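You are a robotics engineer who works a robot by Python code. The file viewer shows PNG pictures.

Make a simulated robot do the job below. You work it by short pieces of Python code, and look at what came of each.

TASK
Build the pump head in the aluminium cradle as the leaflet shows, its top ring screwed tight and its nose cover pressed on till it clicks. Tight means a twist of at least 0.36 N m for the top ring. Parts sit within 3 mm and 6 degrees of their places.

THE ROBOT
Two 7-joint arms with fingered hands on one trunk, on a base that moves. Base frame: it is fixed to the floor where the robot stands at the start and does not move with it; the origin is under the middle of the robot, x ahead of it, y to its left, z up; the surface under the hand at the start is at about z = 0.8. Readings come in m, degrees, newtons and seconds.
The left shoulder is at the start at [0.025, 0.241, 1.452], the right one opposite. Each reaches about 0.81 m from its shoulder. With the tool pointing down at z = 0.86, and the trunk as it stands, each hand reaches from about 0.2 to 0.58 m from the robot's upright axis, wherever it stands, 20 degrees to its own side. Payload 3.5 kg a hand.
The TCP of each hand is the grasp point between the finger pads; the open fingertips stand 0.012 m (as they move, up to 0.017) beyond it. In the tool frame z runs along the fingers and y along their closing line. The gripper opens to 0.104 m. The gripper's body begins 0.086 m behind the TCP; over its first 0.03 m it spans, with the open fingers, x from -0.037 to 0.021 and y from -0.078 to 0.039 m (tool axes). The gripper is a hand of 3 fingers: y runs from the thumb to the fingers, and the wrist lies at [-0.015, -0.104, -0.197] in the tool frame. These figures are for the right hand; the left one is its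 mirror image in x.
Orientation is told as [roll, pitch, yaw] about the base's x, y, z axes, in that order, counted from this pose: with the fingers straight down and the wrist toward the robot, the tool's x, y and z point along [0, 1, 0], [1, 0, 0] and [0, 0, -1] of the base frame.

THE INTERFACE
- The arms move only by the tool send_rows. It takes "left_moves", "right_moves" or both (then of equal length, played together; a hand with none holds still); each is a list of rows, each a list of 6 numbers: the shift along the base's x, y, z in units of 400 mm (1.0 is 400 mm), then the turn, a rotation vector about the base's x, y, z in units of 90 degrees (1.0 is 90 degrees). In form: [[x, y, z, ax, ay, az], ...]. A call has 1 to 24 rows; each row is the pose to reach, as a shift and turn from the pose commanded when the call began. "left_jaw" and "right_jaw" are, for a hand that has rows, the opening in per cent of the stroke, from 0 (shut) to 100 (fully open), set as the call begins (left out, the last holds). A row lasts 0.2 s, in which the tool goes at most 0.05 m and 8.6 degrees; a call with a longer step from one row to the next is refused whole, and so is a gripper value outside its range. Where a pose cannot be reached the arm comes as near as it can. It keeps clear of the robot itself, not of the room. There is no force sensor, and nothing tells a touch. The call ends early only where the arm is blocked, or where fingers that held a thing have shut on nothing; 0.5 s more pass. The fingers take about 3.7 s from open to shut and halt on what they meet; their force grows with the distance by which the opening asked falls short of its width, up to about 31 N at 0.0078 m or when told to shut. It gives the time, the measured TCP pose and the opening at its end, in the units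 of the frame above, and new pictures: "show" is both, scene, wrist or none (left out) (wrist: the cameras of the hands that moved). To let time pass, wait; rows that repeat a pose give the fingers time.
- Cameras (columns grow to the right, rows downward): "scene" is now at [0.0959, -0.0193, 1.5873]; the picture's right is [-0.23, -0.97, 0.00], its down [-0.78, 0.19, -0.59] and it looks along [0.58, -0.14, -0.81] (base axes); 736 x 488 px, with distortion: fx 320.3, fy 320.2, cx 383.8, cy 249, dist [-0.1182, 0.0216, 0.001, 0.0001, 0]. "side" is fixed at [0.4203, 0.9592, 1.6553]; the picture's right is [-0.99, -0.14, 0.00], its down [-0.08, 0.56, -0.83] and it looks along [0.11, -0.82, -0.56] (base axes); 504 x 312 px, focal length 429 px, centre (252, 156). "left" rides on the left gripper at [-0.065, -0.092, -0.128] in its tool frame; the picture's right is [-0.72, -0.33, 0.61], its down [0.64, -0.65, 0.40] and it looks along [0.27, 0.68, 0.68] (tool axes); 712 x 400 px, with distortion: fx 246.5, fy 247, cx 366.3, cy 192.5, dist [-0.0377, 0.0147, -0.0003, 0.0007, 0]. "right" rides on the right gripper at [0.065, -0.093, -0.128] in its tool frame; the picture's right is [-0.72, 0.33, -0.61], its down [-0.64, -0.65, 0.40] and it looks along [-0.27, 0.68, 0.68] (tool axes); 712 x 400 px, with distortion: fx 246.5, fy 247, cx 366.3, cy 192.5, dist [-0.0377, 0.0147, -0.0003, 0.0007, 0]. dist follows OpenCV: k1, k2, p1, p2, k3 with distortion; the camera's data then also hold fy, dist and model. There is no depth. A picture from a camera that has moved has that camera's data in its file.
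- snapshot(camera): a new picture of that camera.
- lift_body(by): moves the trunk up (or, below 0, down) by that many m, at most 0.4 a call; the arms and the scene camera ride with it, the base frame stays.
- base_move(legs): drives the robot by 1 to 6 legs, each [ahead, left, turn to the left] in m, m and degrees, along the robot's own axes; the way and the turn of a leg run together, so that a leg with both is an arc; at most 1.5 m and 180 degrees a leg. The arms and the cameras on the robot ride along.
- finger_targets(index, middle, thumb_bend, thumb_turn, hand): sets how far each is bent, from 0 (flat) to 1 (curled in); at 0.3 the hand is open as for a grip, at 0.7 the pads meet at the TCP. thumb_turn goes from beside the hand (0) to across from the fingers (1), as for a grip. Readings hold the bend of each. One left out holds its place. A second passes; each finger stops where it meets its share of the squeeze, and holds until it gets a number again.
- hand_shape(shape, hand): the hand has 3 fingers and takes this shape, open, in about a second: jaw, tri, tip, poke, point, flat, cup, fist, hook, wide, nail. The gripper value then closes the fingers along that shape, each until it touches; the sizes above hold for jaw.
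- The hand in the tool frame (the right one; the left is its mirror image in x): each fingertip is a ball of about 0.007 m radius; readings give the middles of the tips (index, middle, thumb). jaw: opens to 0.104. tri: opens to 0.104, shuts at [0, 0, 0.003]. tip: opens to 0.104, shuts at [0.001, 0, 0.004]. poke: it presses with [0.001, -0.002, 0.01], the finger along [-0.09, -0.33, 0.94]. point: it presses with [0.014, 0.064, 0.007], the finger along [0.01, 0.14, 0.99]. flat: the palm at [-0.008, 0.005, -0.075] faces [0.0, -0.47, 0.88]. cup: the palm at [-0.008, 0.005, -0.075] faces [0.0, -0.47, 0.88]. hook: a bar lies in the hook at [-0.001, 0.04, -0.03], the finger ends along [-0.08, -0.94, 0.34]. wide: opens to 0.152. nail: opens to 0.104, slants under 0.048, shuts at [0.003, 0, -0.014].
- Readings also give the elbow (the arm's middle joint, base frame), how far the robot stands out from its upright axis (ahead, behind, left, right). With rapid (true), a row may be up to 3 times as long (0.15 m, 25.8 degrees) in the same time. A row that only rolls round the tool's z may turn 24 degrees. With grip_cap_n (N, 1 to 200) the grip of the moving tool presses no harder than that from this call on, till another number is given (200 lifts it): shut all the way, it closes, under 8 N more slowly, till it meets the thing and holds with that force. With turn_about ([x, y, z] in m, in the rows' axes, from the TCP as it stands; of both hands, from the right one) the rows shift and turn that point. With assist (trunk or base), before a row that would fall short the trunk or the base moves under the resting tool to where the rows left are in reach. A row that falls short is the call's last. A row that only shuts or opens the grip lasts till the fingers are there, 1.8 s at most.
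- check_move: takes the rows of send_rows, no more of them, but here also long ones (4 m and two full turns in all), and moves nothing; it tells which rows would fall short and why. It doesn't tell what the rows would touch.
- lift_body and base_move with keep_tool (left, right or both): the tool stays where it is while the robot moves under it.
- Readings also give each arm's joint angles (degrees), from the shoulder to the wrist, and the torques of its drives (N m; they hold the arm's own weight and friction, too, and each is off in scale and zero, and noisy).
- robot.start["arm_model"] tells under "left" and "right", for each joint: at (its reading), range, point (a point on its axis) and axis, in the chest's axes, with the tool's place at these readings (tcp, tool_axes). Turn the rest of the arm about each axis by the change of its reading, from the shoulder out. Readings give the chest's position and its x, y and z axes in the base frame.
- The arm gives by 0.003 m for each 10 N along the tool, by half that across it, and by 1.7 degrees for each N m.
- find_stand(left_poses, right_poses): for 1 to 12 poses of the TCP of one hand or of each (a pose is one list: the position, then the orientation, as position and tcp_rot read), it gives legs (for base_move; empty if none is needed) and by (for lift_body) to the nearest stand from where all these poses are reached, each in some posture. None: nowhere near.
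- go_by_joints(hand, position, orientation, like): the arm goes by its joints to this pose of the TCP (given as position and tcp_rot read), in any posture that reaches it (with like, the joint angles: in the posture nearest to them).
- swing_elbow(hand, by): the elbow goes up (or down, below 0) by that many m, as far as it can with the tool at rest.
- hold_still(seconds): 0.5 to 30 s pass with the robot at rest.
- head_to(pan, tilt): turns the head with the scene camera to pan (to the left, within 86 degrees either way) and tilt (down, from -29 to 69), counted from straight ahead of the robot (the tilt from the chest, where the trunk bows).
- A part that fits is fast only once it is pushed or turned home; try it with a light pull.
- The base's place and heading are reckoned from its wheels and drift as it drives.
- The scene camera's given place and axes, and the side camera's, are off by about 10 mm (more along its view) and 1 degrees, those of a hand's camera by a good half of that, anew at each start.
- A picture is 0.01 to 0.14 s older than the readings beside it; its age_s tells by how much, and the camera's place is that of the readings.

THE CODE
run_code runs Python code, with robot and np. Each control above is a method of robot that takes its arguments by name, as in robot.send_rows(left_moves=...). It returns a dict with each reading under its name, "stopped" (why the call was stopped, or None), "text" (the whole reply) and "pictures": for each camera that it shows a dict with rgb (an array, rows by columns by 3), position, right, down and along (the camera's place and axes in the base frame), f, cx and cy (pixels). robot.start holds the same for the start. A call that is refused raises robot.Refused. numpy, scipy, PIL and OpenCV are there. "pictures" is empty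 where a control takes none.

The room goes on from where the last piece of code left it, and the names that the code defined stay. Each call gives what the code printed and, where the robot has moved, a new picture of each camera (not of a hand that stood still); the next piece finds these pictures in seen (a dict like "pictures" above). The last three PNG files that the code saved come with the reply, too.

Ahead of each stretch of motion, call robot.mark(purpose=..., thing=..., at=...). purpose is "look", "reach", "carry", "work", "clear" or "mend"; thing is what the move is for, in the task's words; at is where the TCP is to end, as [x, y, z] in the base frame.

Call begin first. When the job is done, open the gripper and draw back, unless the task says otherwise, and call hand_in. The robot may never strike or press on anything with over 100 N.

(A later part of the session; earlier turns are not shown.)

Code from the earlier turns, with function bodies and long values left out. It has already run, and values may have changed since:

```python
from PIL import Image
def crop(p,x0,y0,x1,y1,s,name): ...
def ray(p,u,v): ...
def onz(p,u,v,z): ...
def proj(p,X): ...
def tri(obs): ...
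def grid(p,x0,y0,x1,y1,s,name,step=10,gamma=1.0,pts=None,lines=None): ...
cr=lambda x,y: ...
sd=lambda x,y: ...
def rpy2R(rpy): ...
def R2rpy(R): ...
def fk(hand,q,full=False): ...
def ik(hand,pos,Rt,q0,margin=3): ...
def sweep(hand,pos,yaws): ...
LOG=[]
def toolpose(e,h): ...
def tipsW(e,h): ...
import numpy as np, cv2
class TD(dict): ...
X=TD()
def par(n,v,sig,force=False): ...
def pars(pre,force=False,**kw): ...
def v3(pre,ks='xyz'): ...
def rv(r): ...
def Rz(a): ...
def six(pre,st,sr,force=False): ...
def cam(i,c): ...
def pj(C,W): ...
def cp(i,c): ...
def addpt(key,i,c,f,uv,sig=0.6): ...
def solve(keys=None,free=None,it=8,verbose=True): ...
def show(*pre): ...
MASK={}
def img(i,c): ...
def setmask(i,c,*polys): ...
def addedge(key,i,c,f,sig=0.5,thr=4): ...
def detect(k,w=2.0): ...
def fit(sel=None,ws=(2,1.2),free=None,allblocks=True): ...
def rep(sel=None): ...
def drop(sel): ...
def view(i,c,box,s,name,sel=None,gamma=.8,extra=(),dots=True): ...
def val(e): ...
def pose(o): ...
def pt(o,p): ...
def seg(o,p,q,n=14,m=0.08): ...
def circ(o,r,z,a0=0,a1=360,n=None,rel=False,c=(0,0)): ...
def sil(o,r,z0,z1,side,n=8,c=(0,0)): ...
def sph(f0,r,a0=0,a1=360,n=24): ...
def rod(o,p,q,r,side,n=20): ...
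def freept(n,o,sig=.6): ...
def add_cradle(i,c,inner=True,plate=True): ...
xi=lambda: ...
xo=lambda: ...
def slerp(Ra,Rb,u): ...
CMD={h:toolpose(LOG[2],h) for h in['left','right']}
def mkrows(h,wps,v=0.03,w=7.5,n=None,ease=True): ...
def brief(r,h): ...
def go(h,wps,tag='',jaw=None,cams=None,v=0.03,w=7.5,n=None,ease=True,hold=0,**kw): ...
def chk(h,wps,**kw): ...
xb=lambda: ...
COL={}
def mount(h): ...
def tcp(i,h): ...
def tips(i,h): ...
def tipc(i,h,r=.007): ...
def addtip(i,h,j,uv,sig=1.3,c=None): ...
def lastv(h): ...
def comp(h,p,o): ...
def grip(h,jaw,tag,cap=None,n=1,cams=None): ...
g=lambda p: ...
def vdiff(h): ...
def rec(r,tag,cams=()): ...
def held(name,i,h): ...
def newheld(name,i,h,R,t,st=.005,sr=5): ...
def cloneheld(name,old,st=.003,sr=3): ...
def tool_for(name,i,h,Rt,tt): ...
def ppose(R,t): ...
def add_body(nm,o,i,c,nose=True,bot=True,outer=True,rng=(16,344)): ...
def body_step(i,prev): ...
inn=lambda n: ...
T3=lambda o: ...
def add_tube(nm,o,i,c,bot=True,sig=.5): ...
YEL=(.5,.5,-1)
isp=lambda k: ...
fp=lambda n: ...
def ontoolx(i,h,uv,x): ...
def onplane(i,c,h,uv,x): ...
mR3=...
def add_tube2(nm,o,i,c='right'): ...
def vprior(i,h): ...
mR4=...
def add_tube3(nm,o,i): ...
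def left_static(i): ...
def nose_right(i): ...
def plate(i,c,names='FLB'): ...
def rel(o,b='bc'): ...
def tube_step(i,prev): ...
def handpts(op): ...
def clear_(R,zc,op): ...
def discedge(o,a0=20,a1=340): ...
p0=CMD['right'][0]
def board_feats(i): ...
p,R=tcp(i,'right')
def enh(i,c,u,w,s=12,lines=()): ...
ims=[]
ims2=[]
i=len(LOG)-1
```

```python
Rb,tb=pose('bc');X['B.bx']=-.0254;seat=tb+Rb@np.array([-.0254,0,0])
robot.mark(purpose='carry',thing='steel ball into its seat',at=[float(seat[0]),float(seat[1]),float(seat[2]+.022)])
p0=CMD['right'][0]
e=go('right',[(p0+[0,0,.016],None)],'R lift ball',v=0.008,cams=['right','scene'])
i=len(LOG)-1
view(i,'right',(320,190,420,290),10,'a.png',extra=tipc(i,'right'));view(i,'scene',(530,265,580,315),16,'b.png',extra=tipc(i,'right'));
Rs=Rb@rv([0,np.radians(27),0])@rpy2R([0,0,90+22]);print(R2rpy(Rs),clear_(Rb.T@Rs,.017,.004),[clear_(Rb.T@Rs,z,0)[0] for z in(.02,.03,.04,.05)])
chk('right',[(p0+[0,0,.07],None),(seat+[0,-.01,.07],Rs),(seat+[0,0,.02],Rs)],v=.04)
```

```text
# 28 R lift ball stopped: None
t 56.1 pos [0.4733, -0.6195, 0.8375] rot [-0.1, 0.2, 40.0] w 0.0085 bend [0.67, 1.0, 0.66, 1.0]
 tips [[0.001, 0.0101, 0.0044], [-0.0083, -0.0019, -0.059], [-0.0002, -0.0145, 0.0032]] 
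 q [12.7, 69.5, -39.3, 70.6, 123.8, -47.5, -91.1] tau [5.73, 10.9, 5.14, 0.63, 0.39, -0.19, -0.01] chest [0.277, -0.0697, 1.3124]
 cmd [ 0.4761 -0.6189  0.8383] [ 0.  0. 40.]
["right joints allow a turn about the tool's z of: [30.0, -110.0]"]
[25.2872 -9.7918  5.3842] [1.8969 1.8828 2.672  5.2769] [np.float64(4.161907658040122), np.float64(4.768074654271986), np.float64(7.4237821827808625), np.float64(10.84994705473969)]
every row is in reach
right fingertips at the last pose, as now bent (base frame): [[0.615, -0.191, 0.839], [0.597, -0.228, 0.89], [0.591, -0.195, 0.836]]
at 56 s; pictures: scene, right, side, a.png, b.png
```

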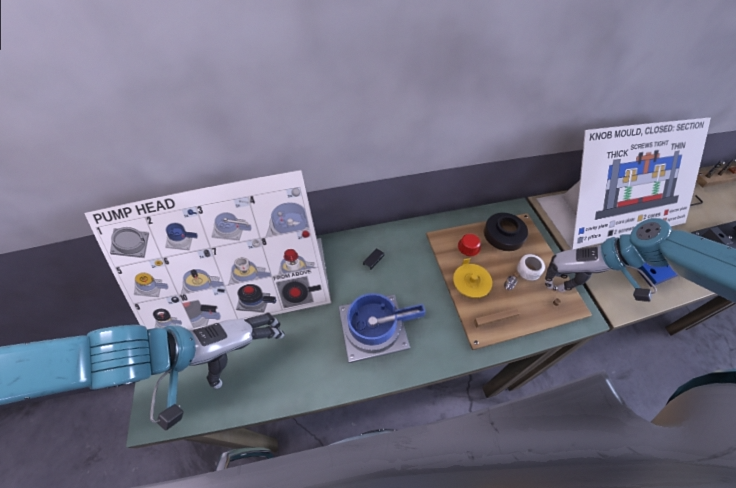

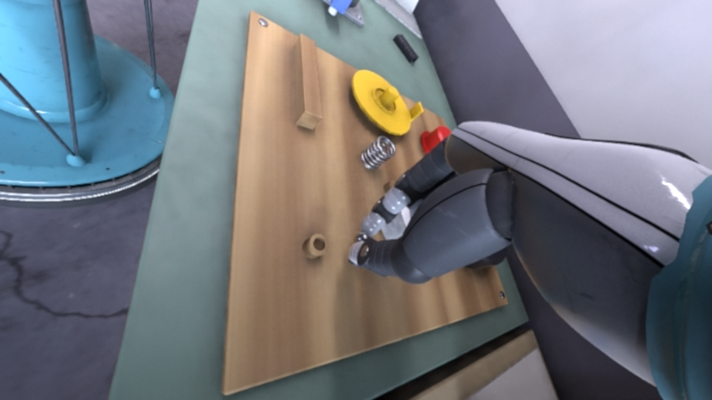

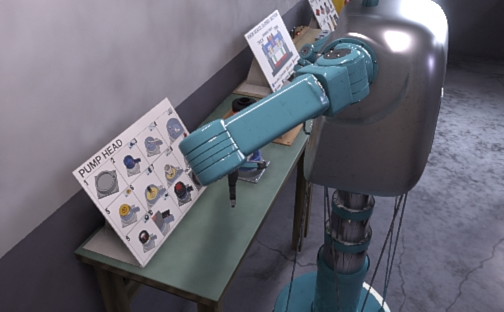

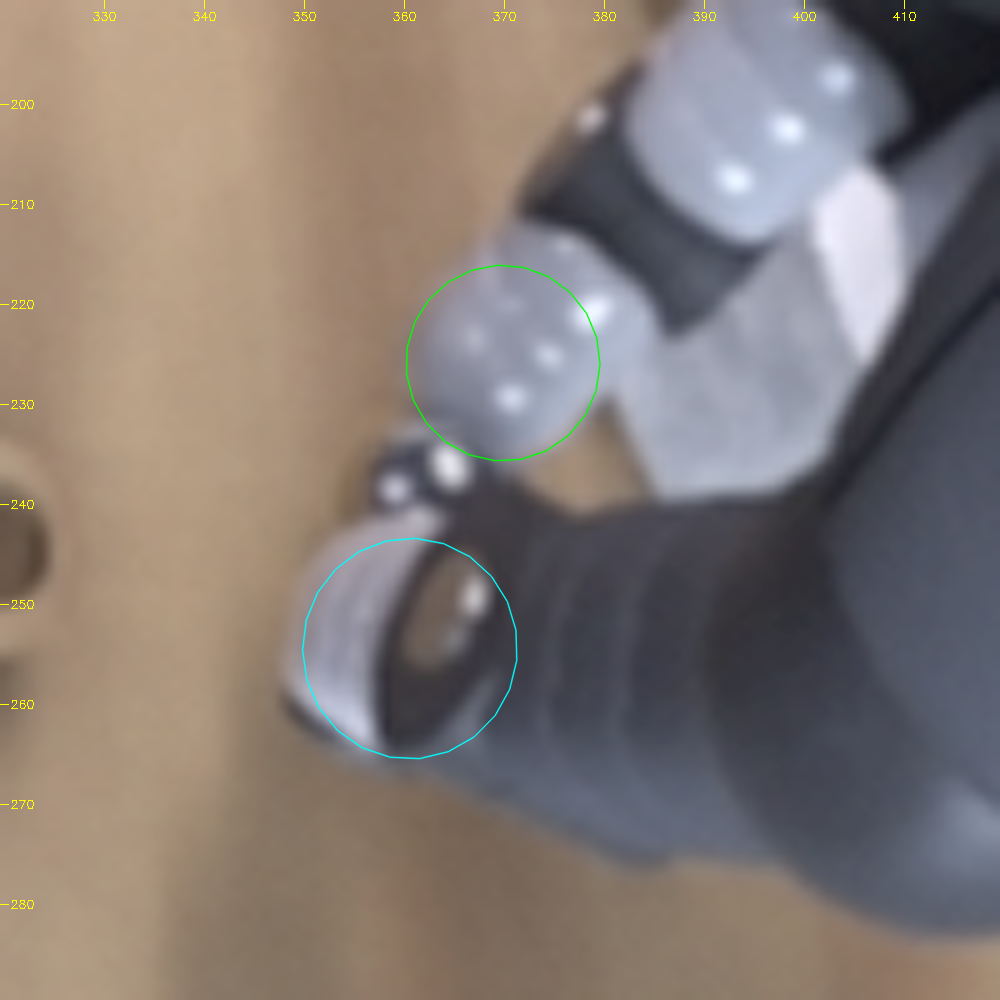

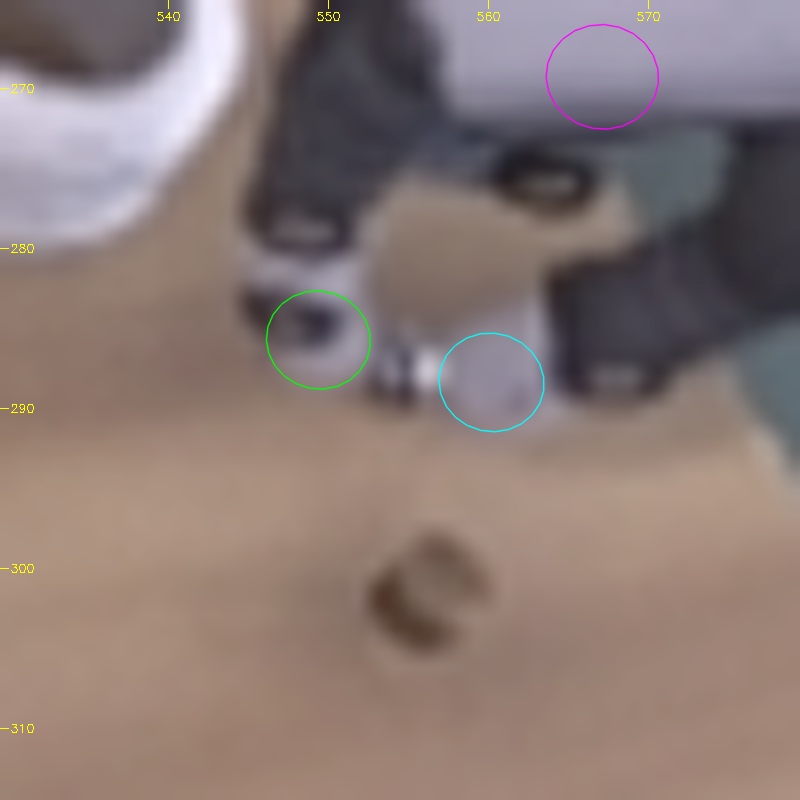

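```python
bt=ontoolx(28,'right',(365,239),.0004);print(bt)
bt=np.array([.0004,-.0016,.005])
tg=seat+[0,0,.040]-Rs@bt+[.0012,.0003,-.0004];p0=CMD['right'][0]
e=go('right',[(p0+[0,.012,.035],None),([.53,-.42,.90],slerp(CMD['right'][1],Rs,.55)),(tg+[-.005,-.018,.032],Rs),(tg,Rs)],'R ball over seat',v=0.03,cams=['right','scene','left'],hold=1)
i=len(LOG)-1;setmask(i,'right',mR4,[(350,225),(375,225),(375,250),(350,250)]);add_body('bc','bc',i,'right',bot=False,nose=False);addedge('cr.outN',i,'right',circ('cr','cr.ro','cr.h',-60,60,rel=True),sig=1)
fit(lambda k:k[0]==i,ws=(3,1.5,1.2));p,R=tcp(i,'right');Rb,tb=pose('bc');print(Rb.T@(p+R@bt-tb));show('mright','v%dright'%i)
view(i,'right',(280,160,450,330),6,'a.png',extra=[circ('bc',.009,.008,c=(-.0254,0)),sph(lambda:p+R@bt,.006)],gamma=.6);view(i,'left',(310,10,450,130),8,'b.png',extra=[sph(lambda:p+R@bt,.006),circ('bc','B.ri','B.h')],gamma=.6);
```

```text
[ 0.0004 -0.0017  0.0045]
# 29 R ball over seat stopped: None
t 60.1 pos [0.6066, -0.1971, 0.8635] rot [25.3, -10.0, 5.1] w 0.0088 bend [0.66, 1.0, 0.66, 1.0]
 tips [[0.001, 0.0106, 0.0042], [-0.0083, -0.0019, -0.059], [-0.0004, -0.0132, 0.0028]] 
 q [8.7, 29.6, -45.0, 107.7, 22.2, -37.2, 35.0] tau [5.55, 0.89, 3.35, 5.08, -0.04, 0.71, -0.03] chest [0.2746, -0.0699, 1.3113]
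 cmd [ 0.6088 -0.1969  0.8652] [25.3 -9.8  5.4]
["right joints allow a turn about the tool's z of: [60.0, -30.0]"]
n 6969 params 391 med|r| 0.25
n 6969 params 391 med|r| 0.25
n 6969 params 391 med|r| 0.25
[-0.0251  0.0002  0.0379]
mright x=-5.63(0.28) y=5.61(0.28) z=0.00(0.40) a=-0.34(0.05) b=-0.34(0.05) c=-0.09(0.04)
v29right x=-0.44(0.25) y=0.32(0.26) z=0.41(0.26) a=-0.06(0.05) b=-0.08(0.05) c=-0.01(0.06)
at 60 s; pictures: scene, right, side, a.png, b.png
```

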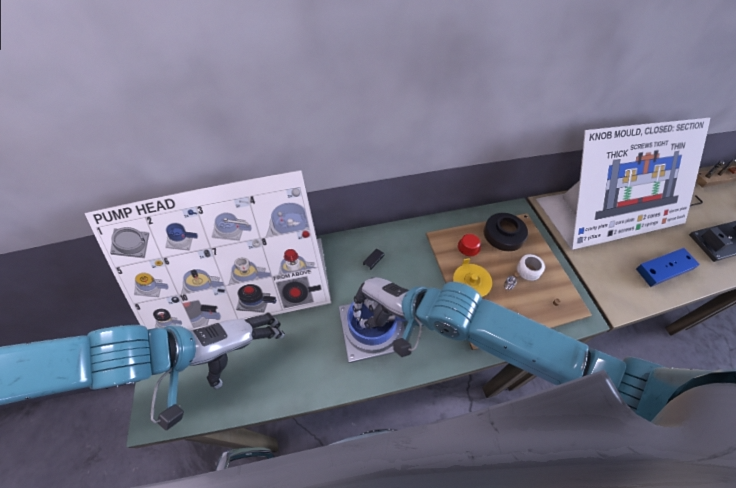

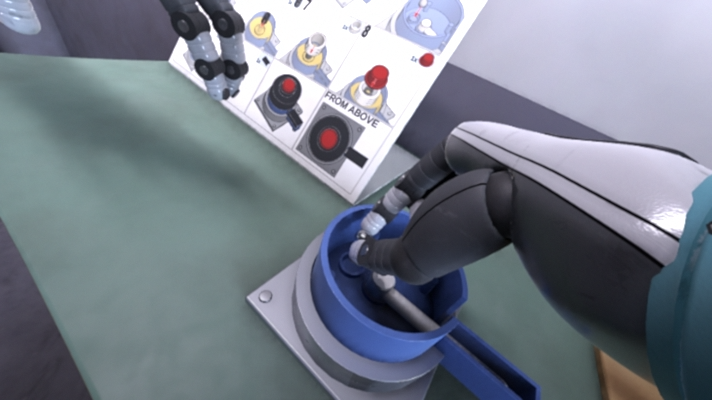

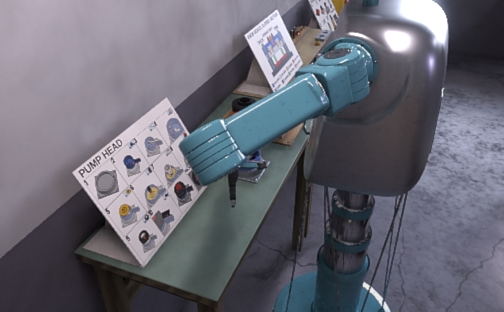

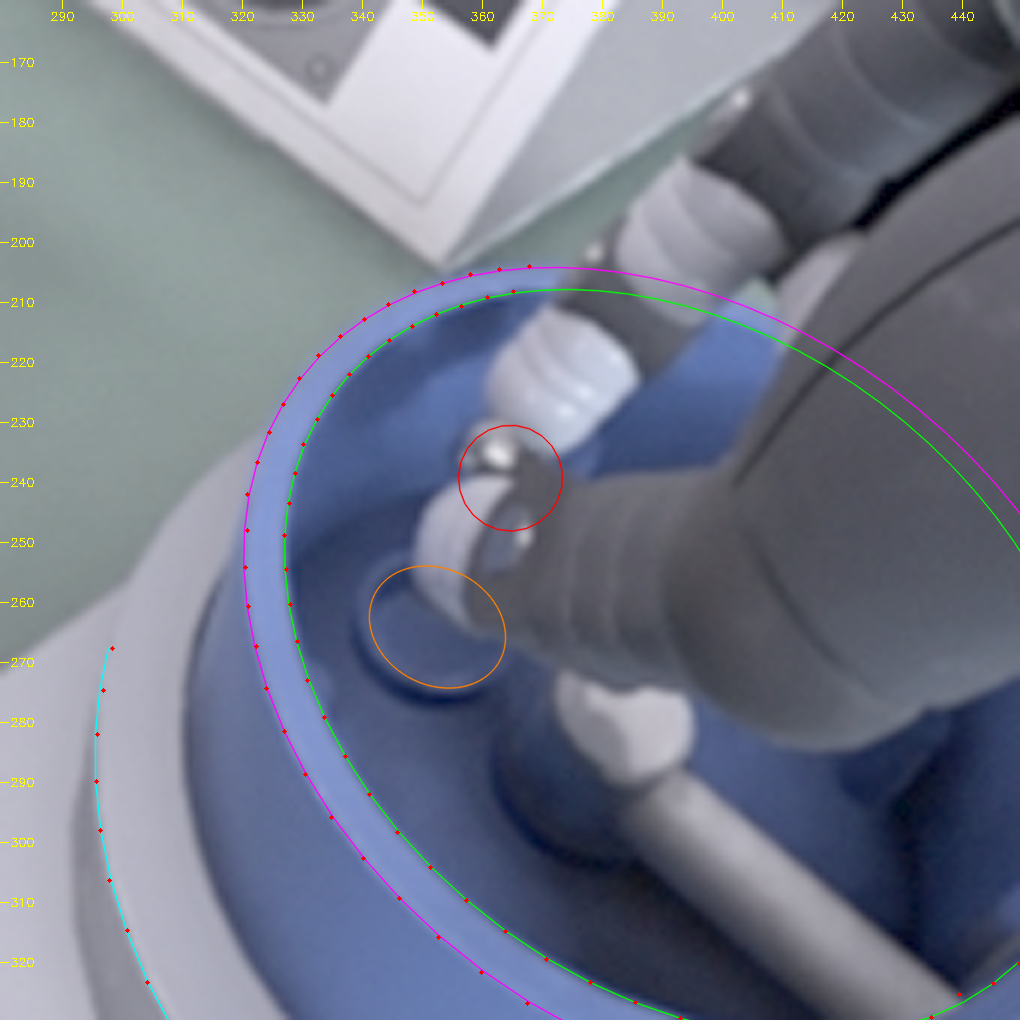

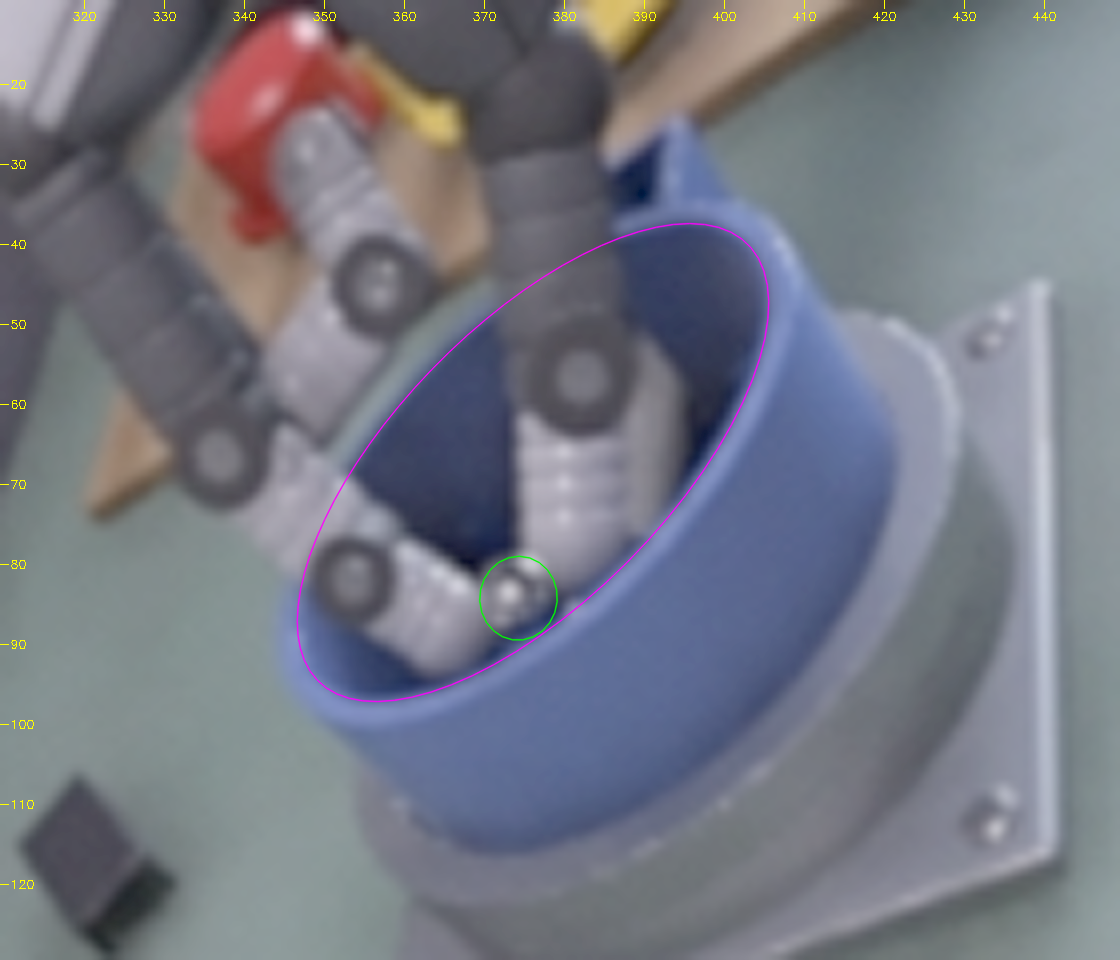

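```python
bt=np.array([.0004,-.0008,.0042])
p0=CMD['right'][0]
e=go('right',[(p0+Rb@np.array([0,-.0008,-.0222]),None)],'R ball at seat',v=0.006,cams=['right','scene'],hold=1)
i=len(LOG)-1;MASK[i,'right']=MASK[29,'right'];add_body('bc','bc',i,'right',bot=False,nose=False);addedge('cr.outN',i,'right',circ('cr','cr.ro','cr.h',-60,60,rel=True),sig=1)
fit(lambda k:k[0]==i,ws=(3,1.5,1.2));p,R=tcp(i,'right');Rb,tb=pose('bc');print(Rb.T@(p+R@bt-tb));show('v%dright'%i)
view(i,'right',(300,170,450,320),7,'a.png',extra=[circ('bc',.009,.008,c=(-.0254,0)),sph(lambda:p+R@bt,.006)],gamma=.6);
```

```text
# 30 R ball at seat stopped: None
t 61.5 pos [0.6057, -0.1977, 0.8423] rot [25.4, -9.9, 5.1] w 0.0088 bend [0.66, 1.0, 0.66, 1.0]
 tips [[0.001, 0.0106, 0.0042], [-0.0083, -0.0019, -0.059], [-0.0004, -0.0132, 0.0028]] 
 q [8.4, 28.8, -45.9, 103.5, 22.1, -33.4, 33.7] tau [5.19, 0.65, 2.87, 4.95, -0.05, 0.71, -0.05] chest [0.2745, -0.0699, 1.3113]
 cmd [ 0.6081 -0.1967  0.843 ] [25.3 -9.8  5.4]
["right joints allow a turn about the tool's z of: [50.0, -30.0]"]
n 7076 params 397 med|r| 0.25
n 7077 params 397 med|r| 0.25
n 7078 params 397 med|r| 0.25
[-0.0247 -0.0002  0.018 ]
v30right x=0.14(0.22) y=0.91(0.24) z=0.19(0.23) a=0.02(0.05) b=0.06(0.05) c=0.01(0.06)
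at 61 s; pictures: scene, right, side, a.png
```

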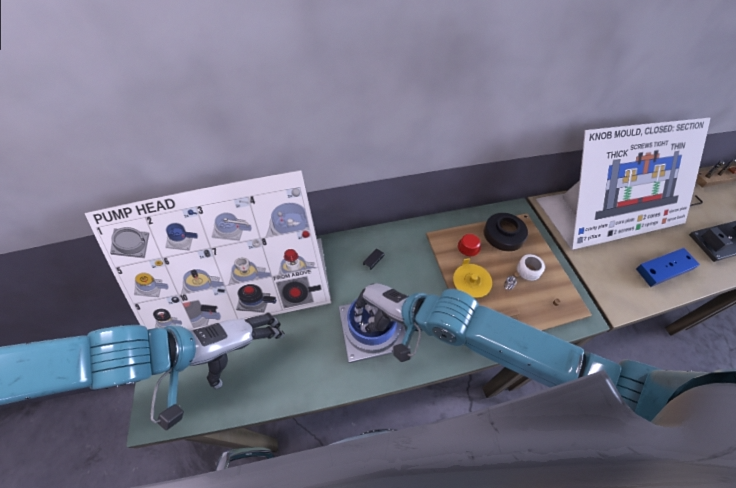

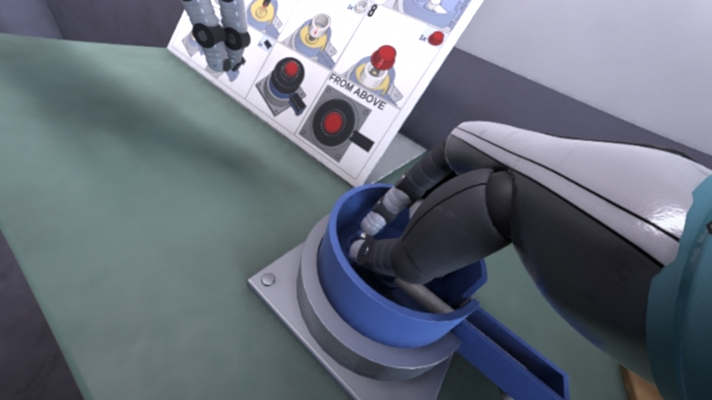

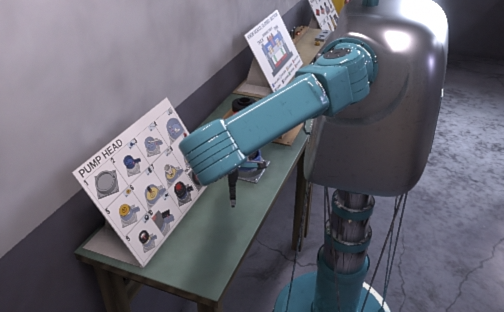

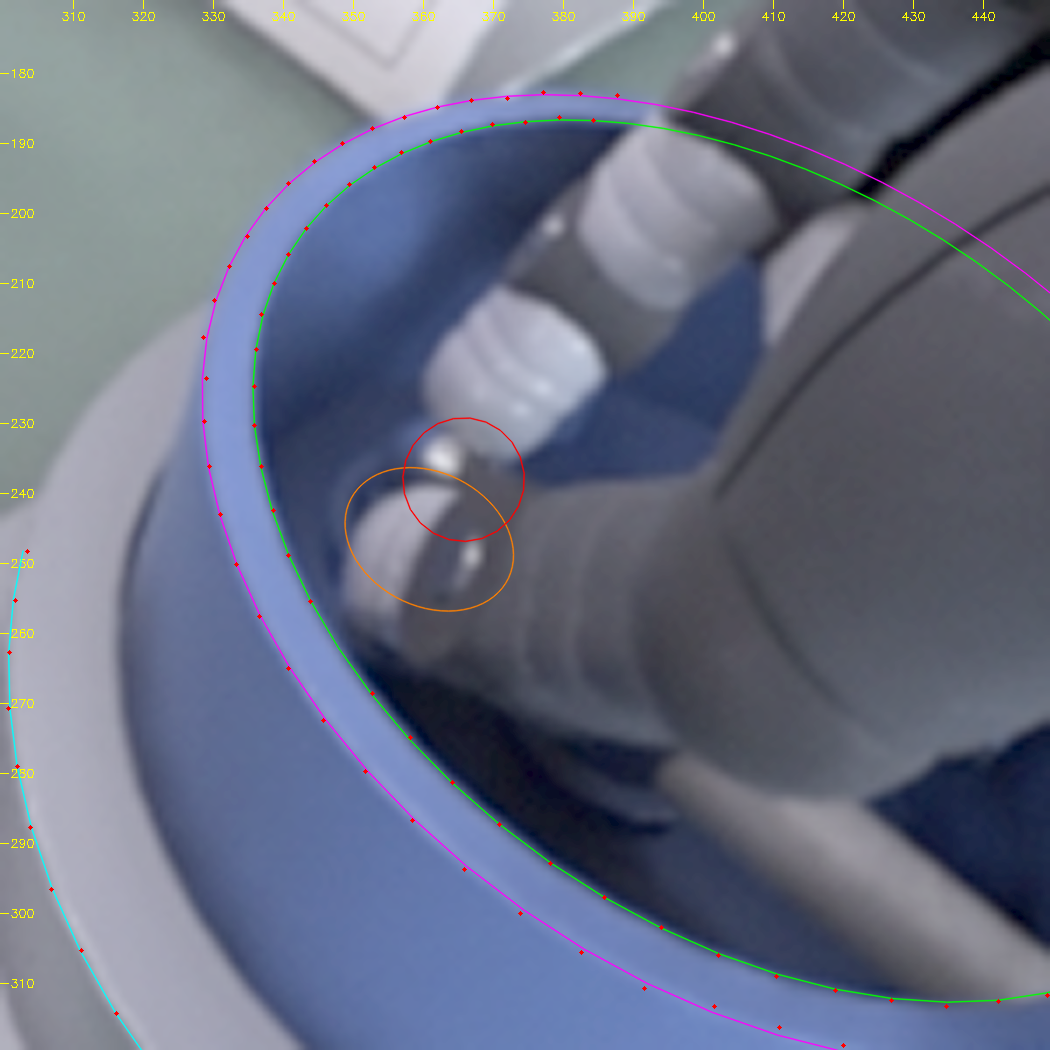

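```python
robot.mark(purpose='clear',thing='steel ball',at=[0.603,-0.21,0.885])
e=grip('right',15,'R release ball',cams=['right'])
grid(e['pictures']['right'],320,190,420,290,9,'b.png',gamma=.5)
p0=CMD['right'][0]
e=go('right',[(p0+[-.0005,-.002,.02],None),(p0+[-.004,-.016,.045],slerp(CMD['right'][1],rpy2R([0,0,10]),.3))],'R out of body',cams=['right','scene'],v=0.015)
i=len(LOG)-1
view(i,'right',(290,190,430,330),8,'a.png',extra=[circ('bc',.009,.008,c=(-.0254,0)),sph(pt('bc',(-.0254,0,.009)),.006)],gamma=.6);
```

```text
# 31 R release ball stopped: None
t 62.8 pos [0.6057, -0.1978, 0.8424] rot [25.3, -9.9, 5.2] w 0.0157 bend [0.62, 0.95, 0.63, 1.0]
 tips [[0.0007, 0.0165, 0.0038], [-0.0088, -0.0043, -0.051], [0.0002, -0.0156, 0.0026]] 
 q [8.4, 28.8, -45.9, 103.6, 22.1, -33.4, 33.7] tau [6.08, 1.28, 3.23, 4.9, 0.05, 0.65, -0.03] chest [0.2745, -0.0699, 1.3113]
 cmd [ 0.6081 -0.1967  0.843 ] [25.3 -9.8  5.4]
["right joints allow a turn about the tool's z of: [50.0, -30.0]"]
# 32 R out of body stopped: None
t 64.4 pos [0.6025, -0.2133, 0.8875] rot [17.3, -7.2, 7.4] w 0.0157 bend [0.62, 0.93, 0.63, 1.0]
 tips [[0.0007, 0.0165, 0.0038], [-0.0089, -0.0042, -0.0473], [0.0002, -0.0156, 0.0026]] 
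 q [10.9, 30.4, -44.7, 115.2, 18.4, -51.2, 35.4] tau [6.08, 1.23, 3.04, 4.77, 0.02, 0.62, 0.02] chest [0.2744, -0.0698, 1.3113]
 cmd [ 0.6041 -0.2127  0.888 ] [17.6 -7.1  7.2]
["right joints allow a turn about the tool's z of: [60.0, -40.0]"]
at 64 s; pictures: scene, right, side, b.png, a.png
```

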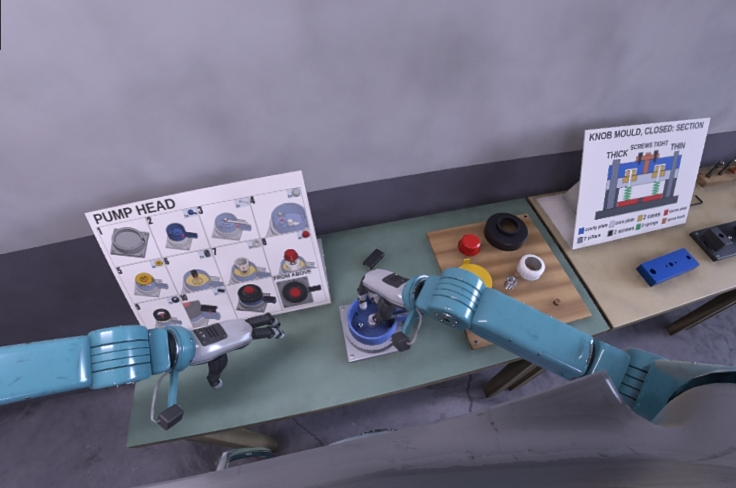

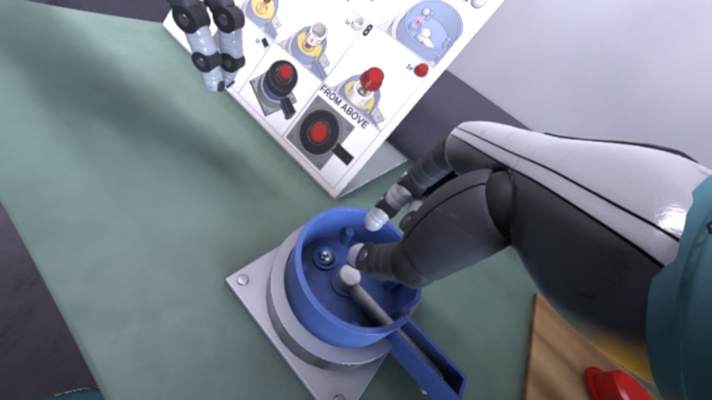

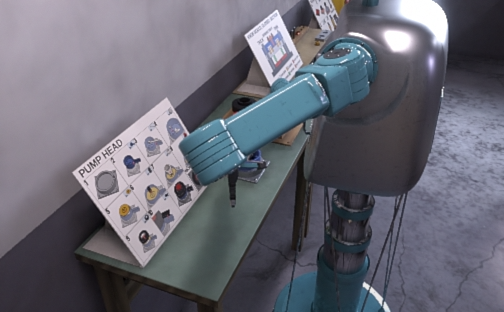

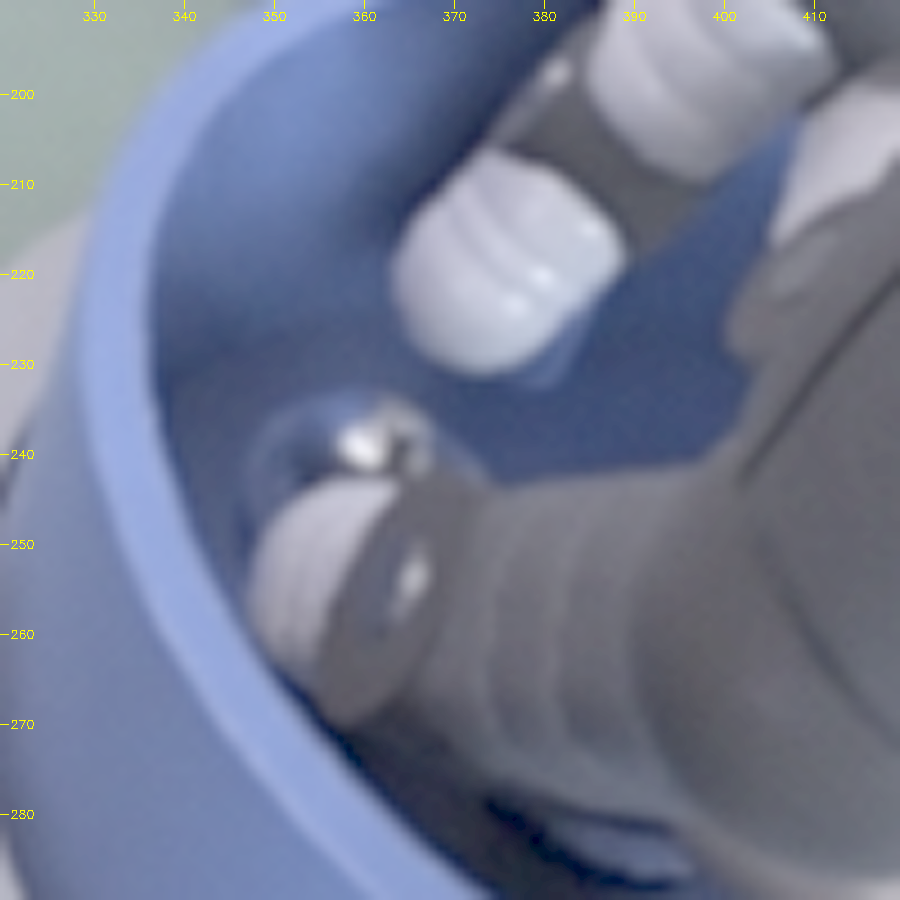

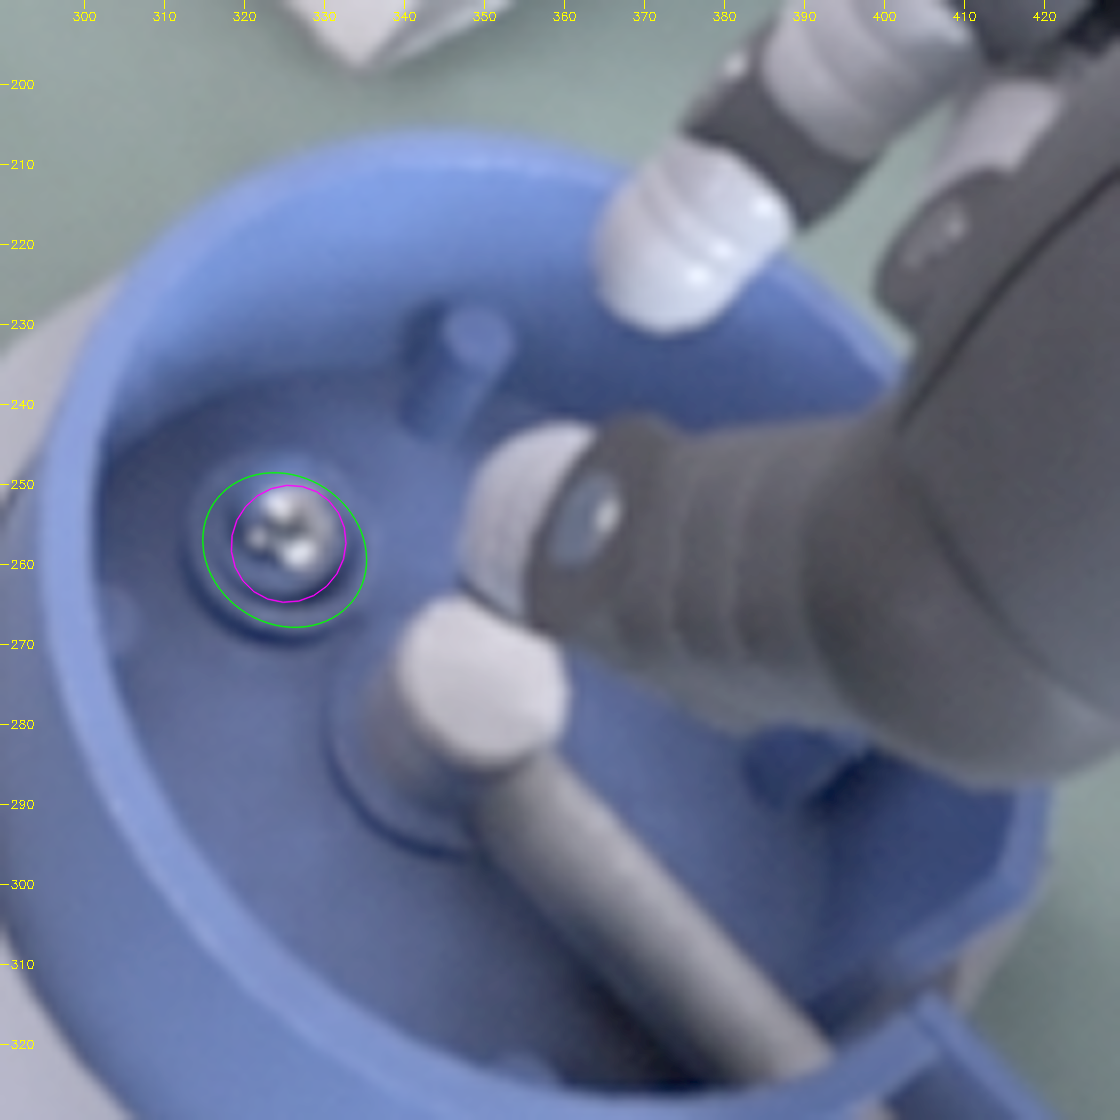

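```python
Rg=rpy2R([0,0,93]);pg=np.array([X['ye.x'],X['ye.y'],X['ye.z']+.0152])
wps=[([.595,-.33,.895],[4,-2,50]),(pg+[0,0,.022],Rg)]
chk('right',wps+[(pg,Rg)],v=.04)
robot.mark(purpose='reach',thing='yellow disc',at=list(map(float,pg)))
e=go('right',wps,'R above disc',jaw=30,v=0.04,w=8,cams=['right','scene','left'],hold=1)
i=len(LOG)-1;setmask(i,'right',mR3);board_feats(i)
fit(lambda k:k[0]==i,ws=(3,1.5,1.2));p,R=tcp(i,'right');print(R.T@(pt('ye',(0,0,'Y.ph'))()-p));show('ye','Y','mright','v%dright'%i)
def tab(o): 
    def f(ct): return np.array([pt(o,q)() for q in[('Y.tr','Y.tw','-Y.t'),('Y.tr','Y.tw','Y.th'),('Y.tr','-Y.tw','Y.th'),('Y.tr','-Y.tw','-Y.t')]])
    return f
view(i,'right',(270,170,450,340),6,'a.png',extra=[circ('ye','Y.pr','Y.ph'),tab('ye')]);
```

```text
every row is in reach
right fingertips at the last pose, as now bent (base frame): [[0.583, -0.454, 0.834], [0.593, -0.474, 0.885], [0.584, -0.486, 0.835]]
# 33 R above disc stopped: None
t 67.1 pos [0.5823, -0.4699, 0.8605] rot [-0.1, -0.3, 92.9] w 0.0314 bend [0.58, 0.93, 0.57, 1.0]
 tips [[0.0001, 0.0225, 0.0037], [-0.0089, -0.0042, -0.0473], [-0.0007, -0.0246, 0.0031]] 
 q [45.7, 45.3, -57.4, 64.0, 101.1, -78.9, -104.4] tau [11.79, 4.71, 4.51, 2.27, 0.48, -0.24, 0.07] chest [0.2745, -0.0699, 1.3113]
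 cmd [ 0.5855 -0.4706  0.8598] [ 0.  0. 93.]
["right joints allow a turn about the tool's z of: [60.0, -90.0]"]
n 7131 params 403 med|r| 0.25
n 7133 params 403 med|r| 0.25
n 7133 params 403 med|r| 0.25
[-0.0023 -0.0017  0.022 ]
ye x=585.76(0.27) y=-470.73(0.23) z=822.49(0.42) c=-15.04(0.36) a=0.22(0.13) b=-0.29(0.19)
Y r=44.81(0.08) pr=7.75(0.15) ph=15.63(0.52) rr=15.00(0.00) rh=3.00(0.00) t=2.58(0.27) tw=7.92(0.26) th=18.33(0.51) tr=47.91(0.58) ti=45.00(0.00)
mright x=-5.59(0.27) y=5.60(0.26) z=0.45(0.35) a=-0.35(0.05) b=-0.33(0.05) c=-0.07(0.04)
v33right x=-1.47(0.32) y=0.55(0.35) z=0.46(0.34) a=0.00(0.06) b=-0.01(0.06) c=0.01(0.06)
at 67 s; pictures: scene, right, side, a.png
```

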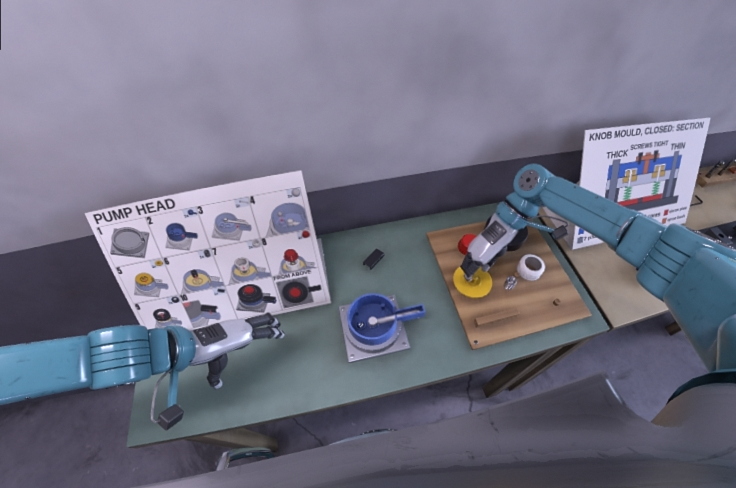

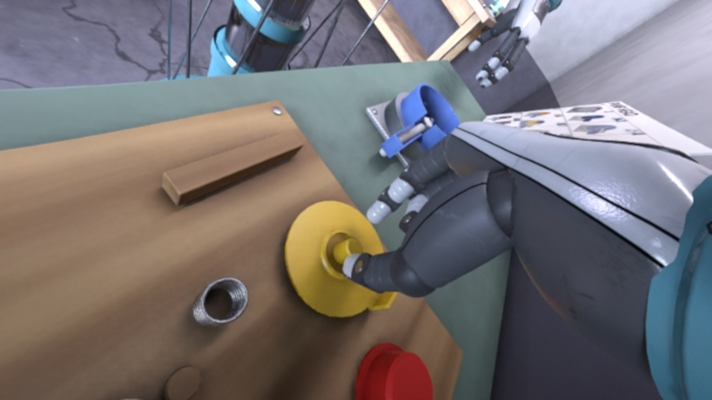

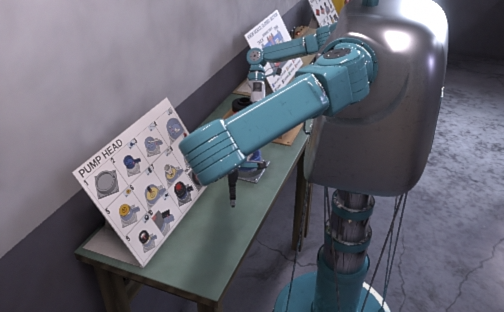

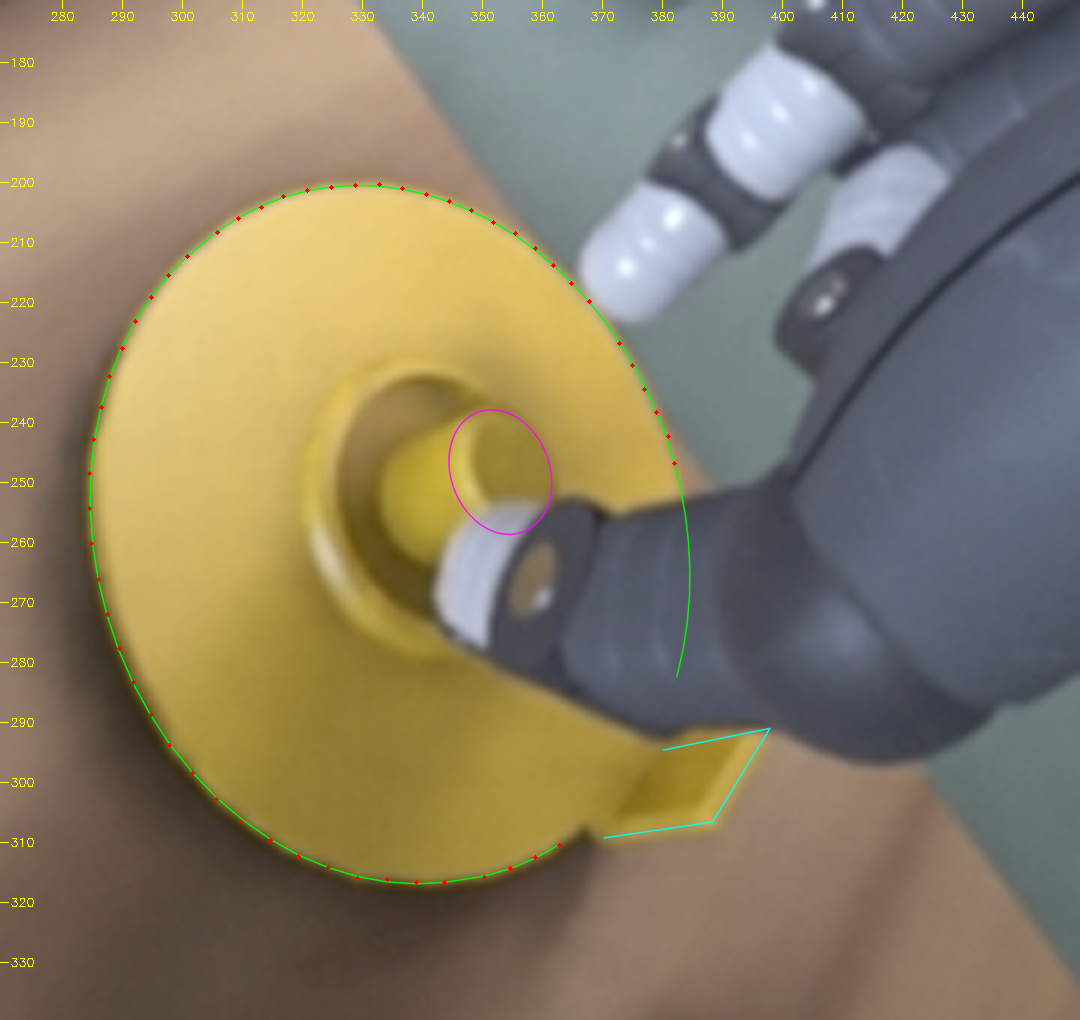

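```python
def add_tab(nm,o,i,c='right',which='abc'):
    for k,a,b in[('a',('Y.tr','-Y.tw',0),('Y.tr','-Y.tw','Y.th')),('b',('Y.tr','-Y.tw','Y.th'),('Y.tr','Y.tw','Y.th'))]:
        if k in which: addedge(nm+'.tab'+k,i,c,seg(o,a,b,10,.12),sig=.5);COL[i,c,nm+'.tab'+k]=YEL
add_tab('ye','ye',33)
p0=CMD['right'][0]
e=go('right',[(p0+R@np.array([-.0026,-.0009,.008]),None),(p0+R@np.array([-.0026,-.0009,.0228]),None)],'R at pin',v=0.007,cams=['right','scene'],hold=1)
i=len(LOG)-1;setmask(i,'right',mR3);board_feats(i);add_tab('ye','ye',i)
fit(lambda k:k[0]>=33,ws=(3,1.5,1.2));p,R=tcp(i,'right');print(R.T@(pt('ye',(0,0,'Y.ph'))()-p));show('ye','Y','v%dright'%i)
view(i,'right',(280,170,460,340),6,'a.png',extra=[circ('ye','Y.pr','Y.ph'),tab('ye')]+tipc(i,'right'));
```

```text
# 34 R at pin stopped: None
t 68.5 pos [0.5865, -0.4717, 0.8367] rot [-0.2, -0.1, 92.8] w 0.0314 bend [0.58, 0.93, 0.57, 1.0]
 tips [[0.0001, 0.0225, 0.0037], [-0.0089, -0.0042, -0.0473], [-0.0007, -0.0246, 0.0031]] 
 q [45.6, 41.7, -57.6, 56.9, 100.2, -78.3, -108.5] tau [10.58, 4.24, 4.94, 1.89, 0.51, -0.35, 0.03] chest [0.2745, -0.0699, 1.3113]
 cmd [ 0.5882 -0.4712  0.837 ] [ 0.  0. 93.]
["right joints allow a turn about the tool's z of: [60.0, -90.0]"]
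n 7210 params 409 med|r| 0.25
n 7211 params 409 med|r| 0.25
n 7211 params 409 med|r| 0.25
[ 0.0012  0.0007 -0.0011]
ye x=585.77(0.24) y=-470.87(0.21) z=822.40(0.41) c=-14.94(0.34) a=0.21(0.12) b=-0.26(0.17)
Y r=44.81(0.07) pr=7.75(0.15) ph=15.63(0.52) rr=15.00(0.00) rh=3.00(0.00) t=2.61(0.25) tw=8.00(0.23) th=18.02(0.41) tr=48.62(0.29) ti=45.00(0.00)
v34right x=0.12(0.29) y=0.88(0.31) z=0.48(0.32) a=0.00(0.06) b=-0.11(0.06) c=0.03(0.06)
at 69 s; pictures: scene, right, side, a.png
```

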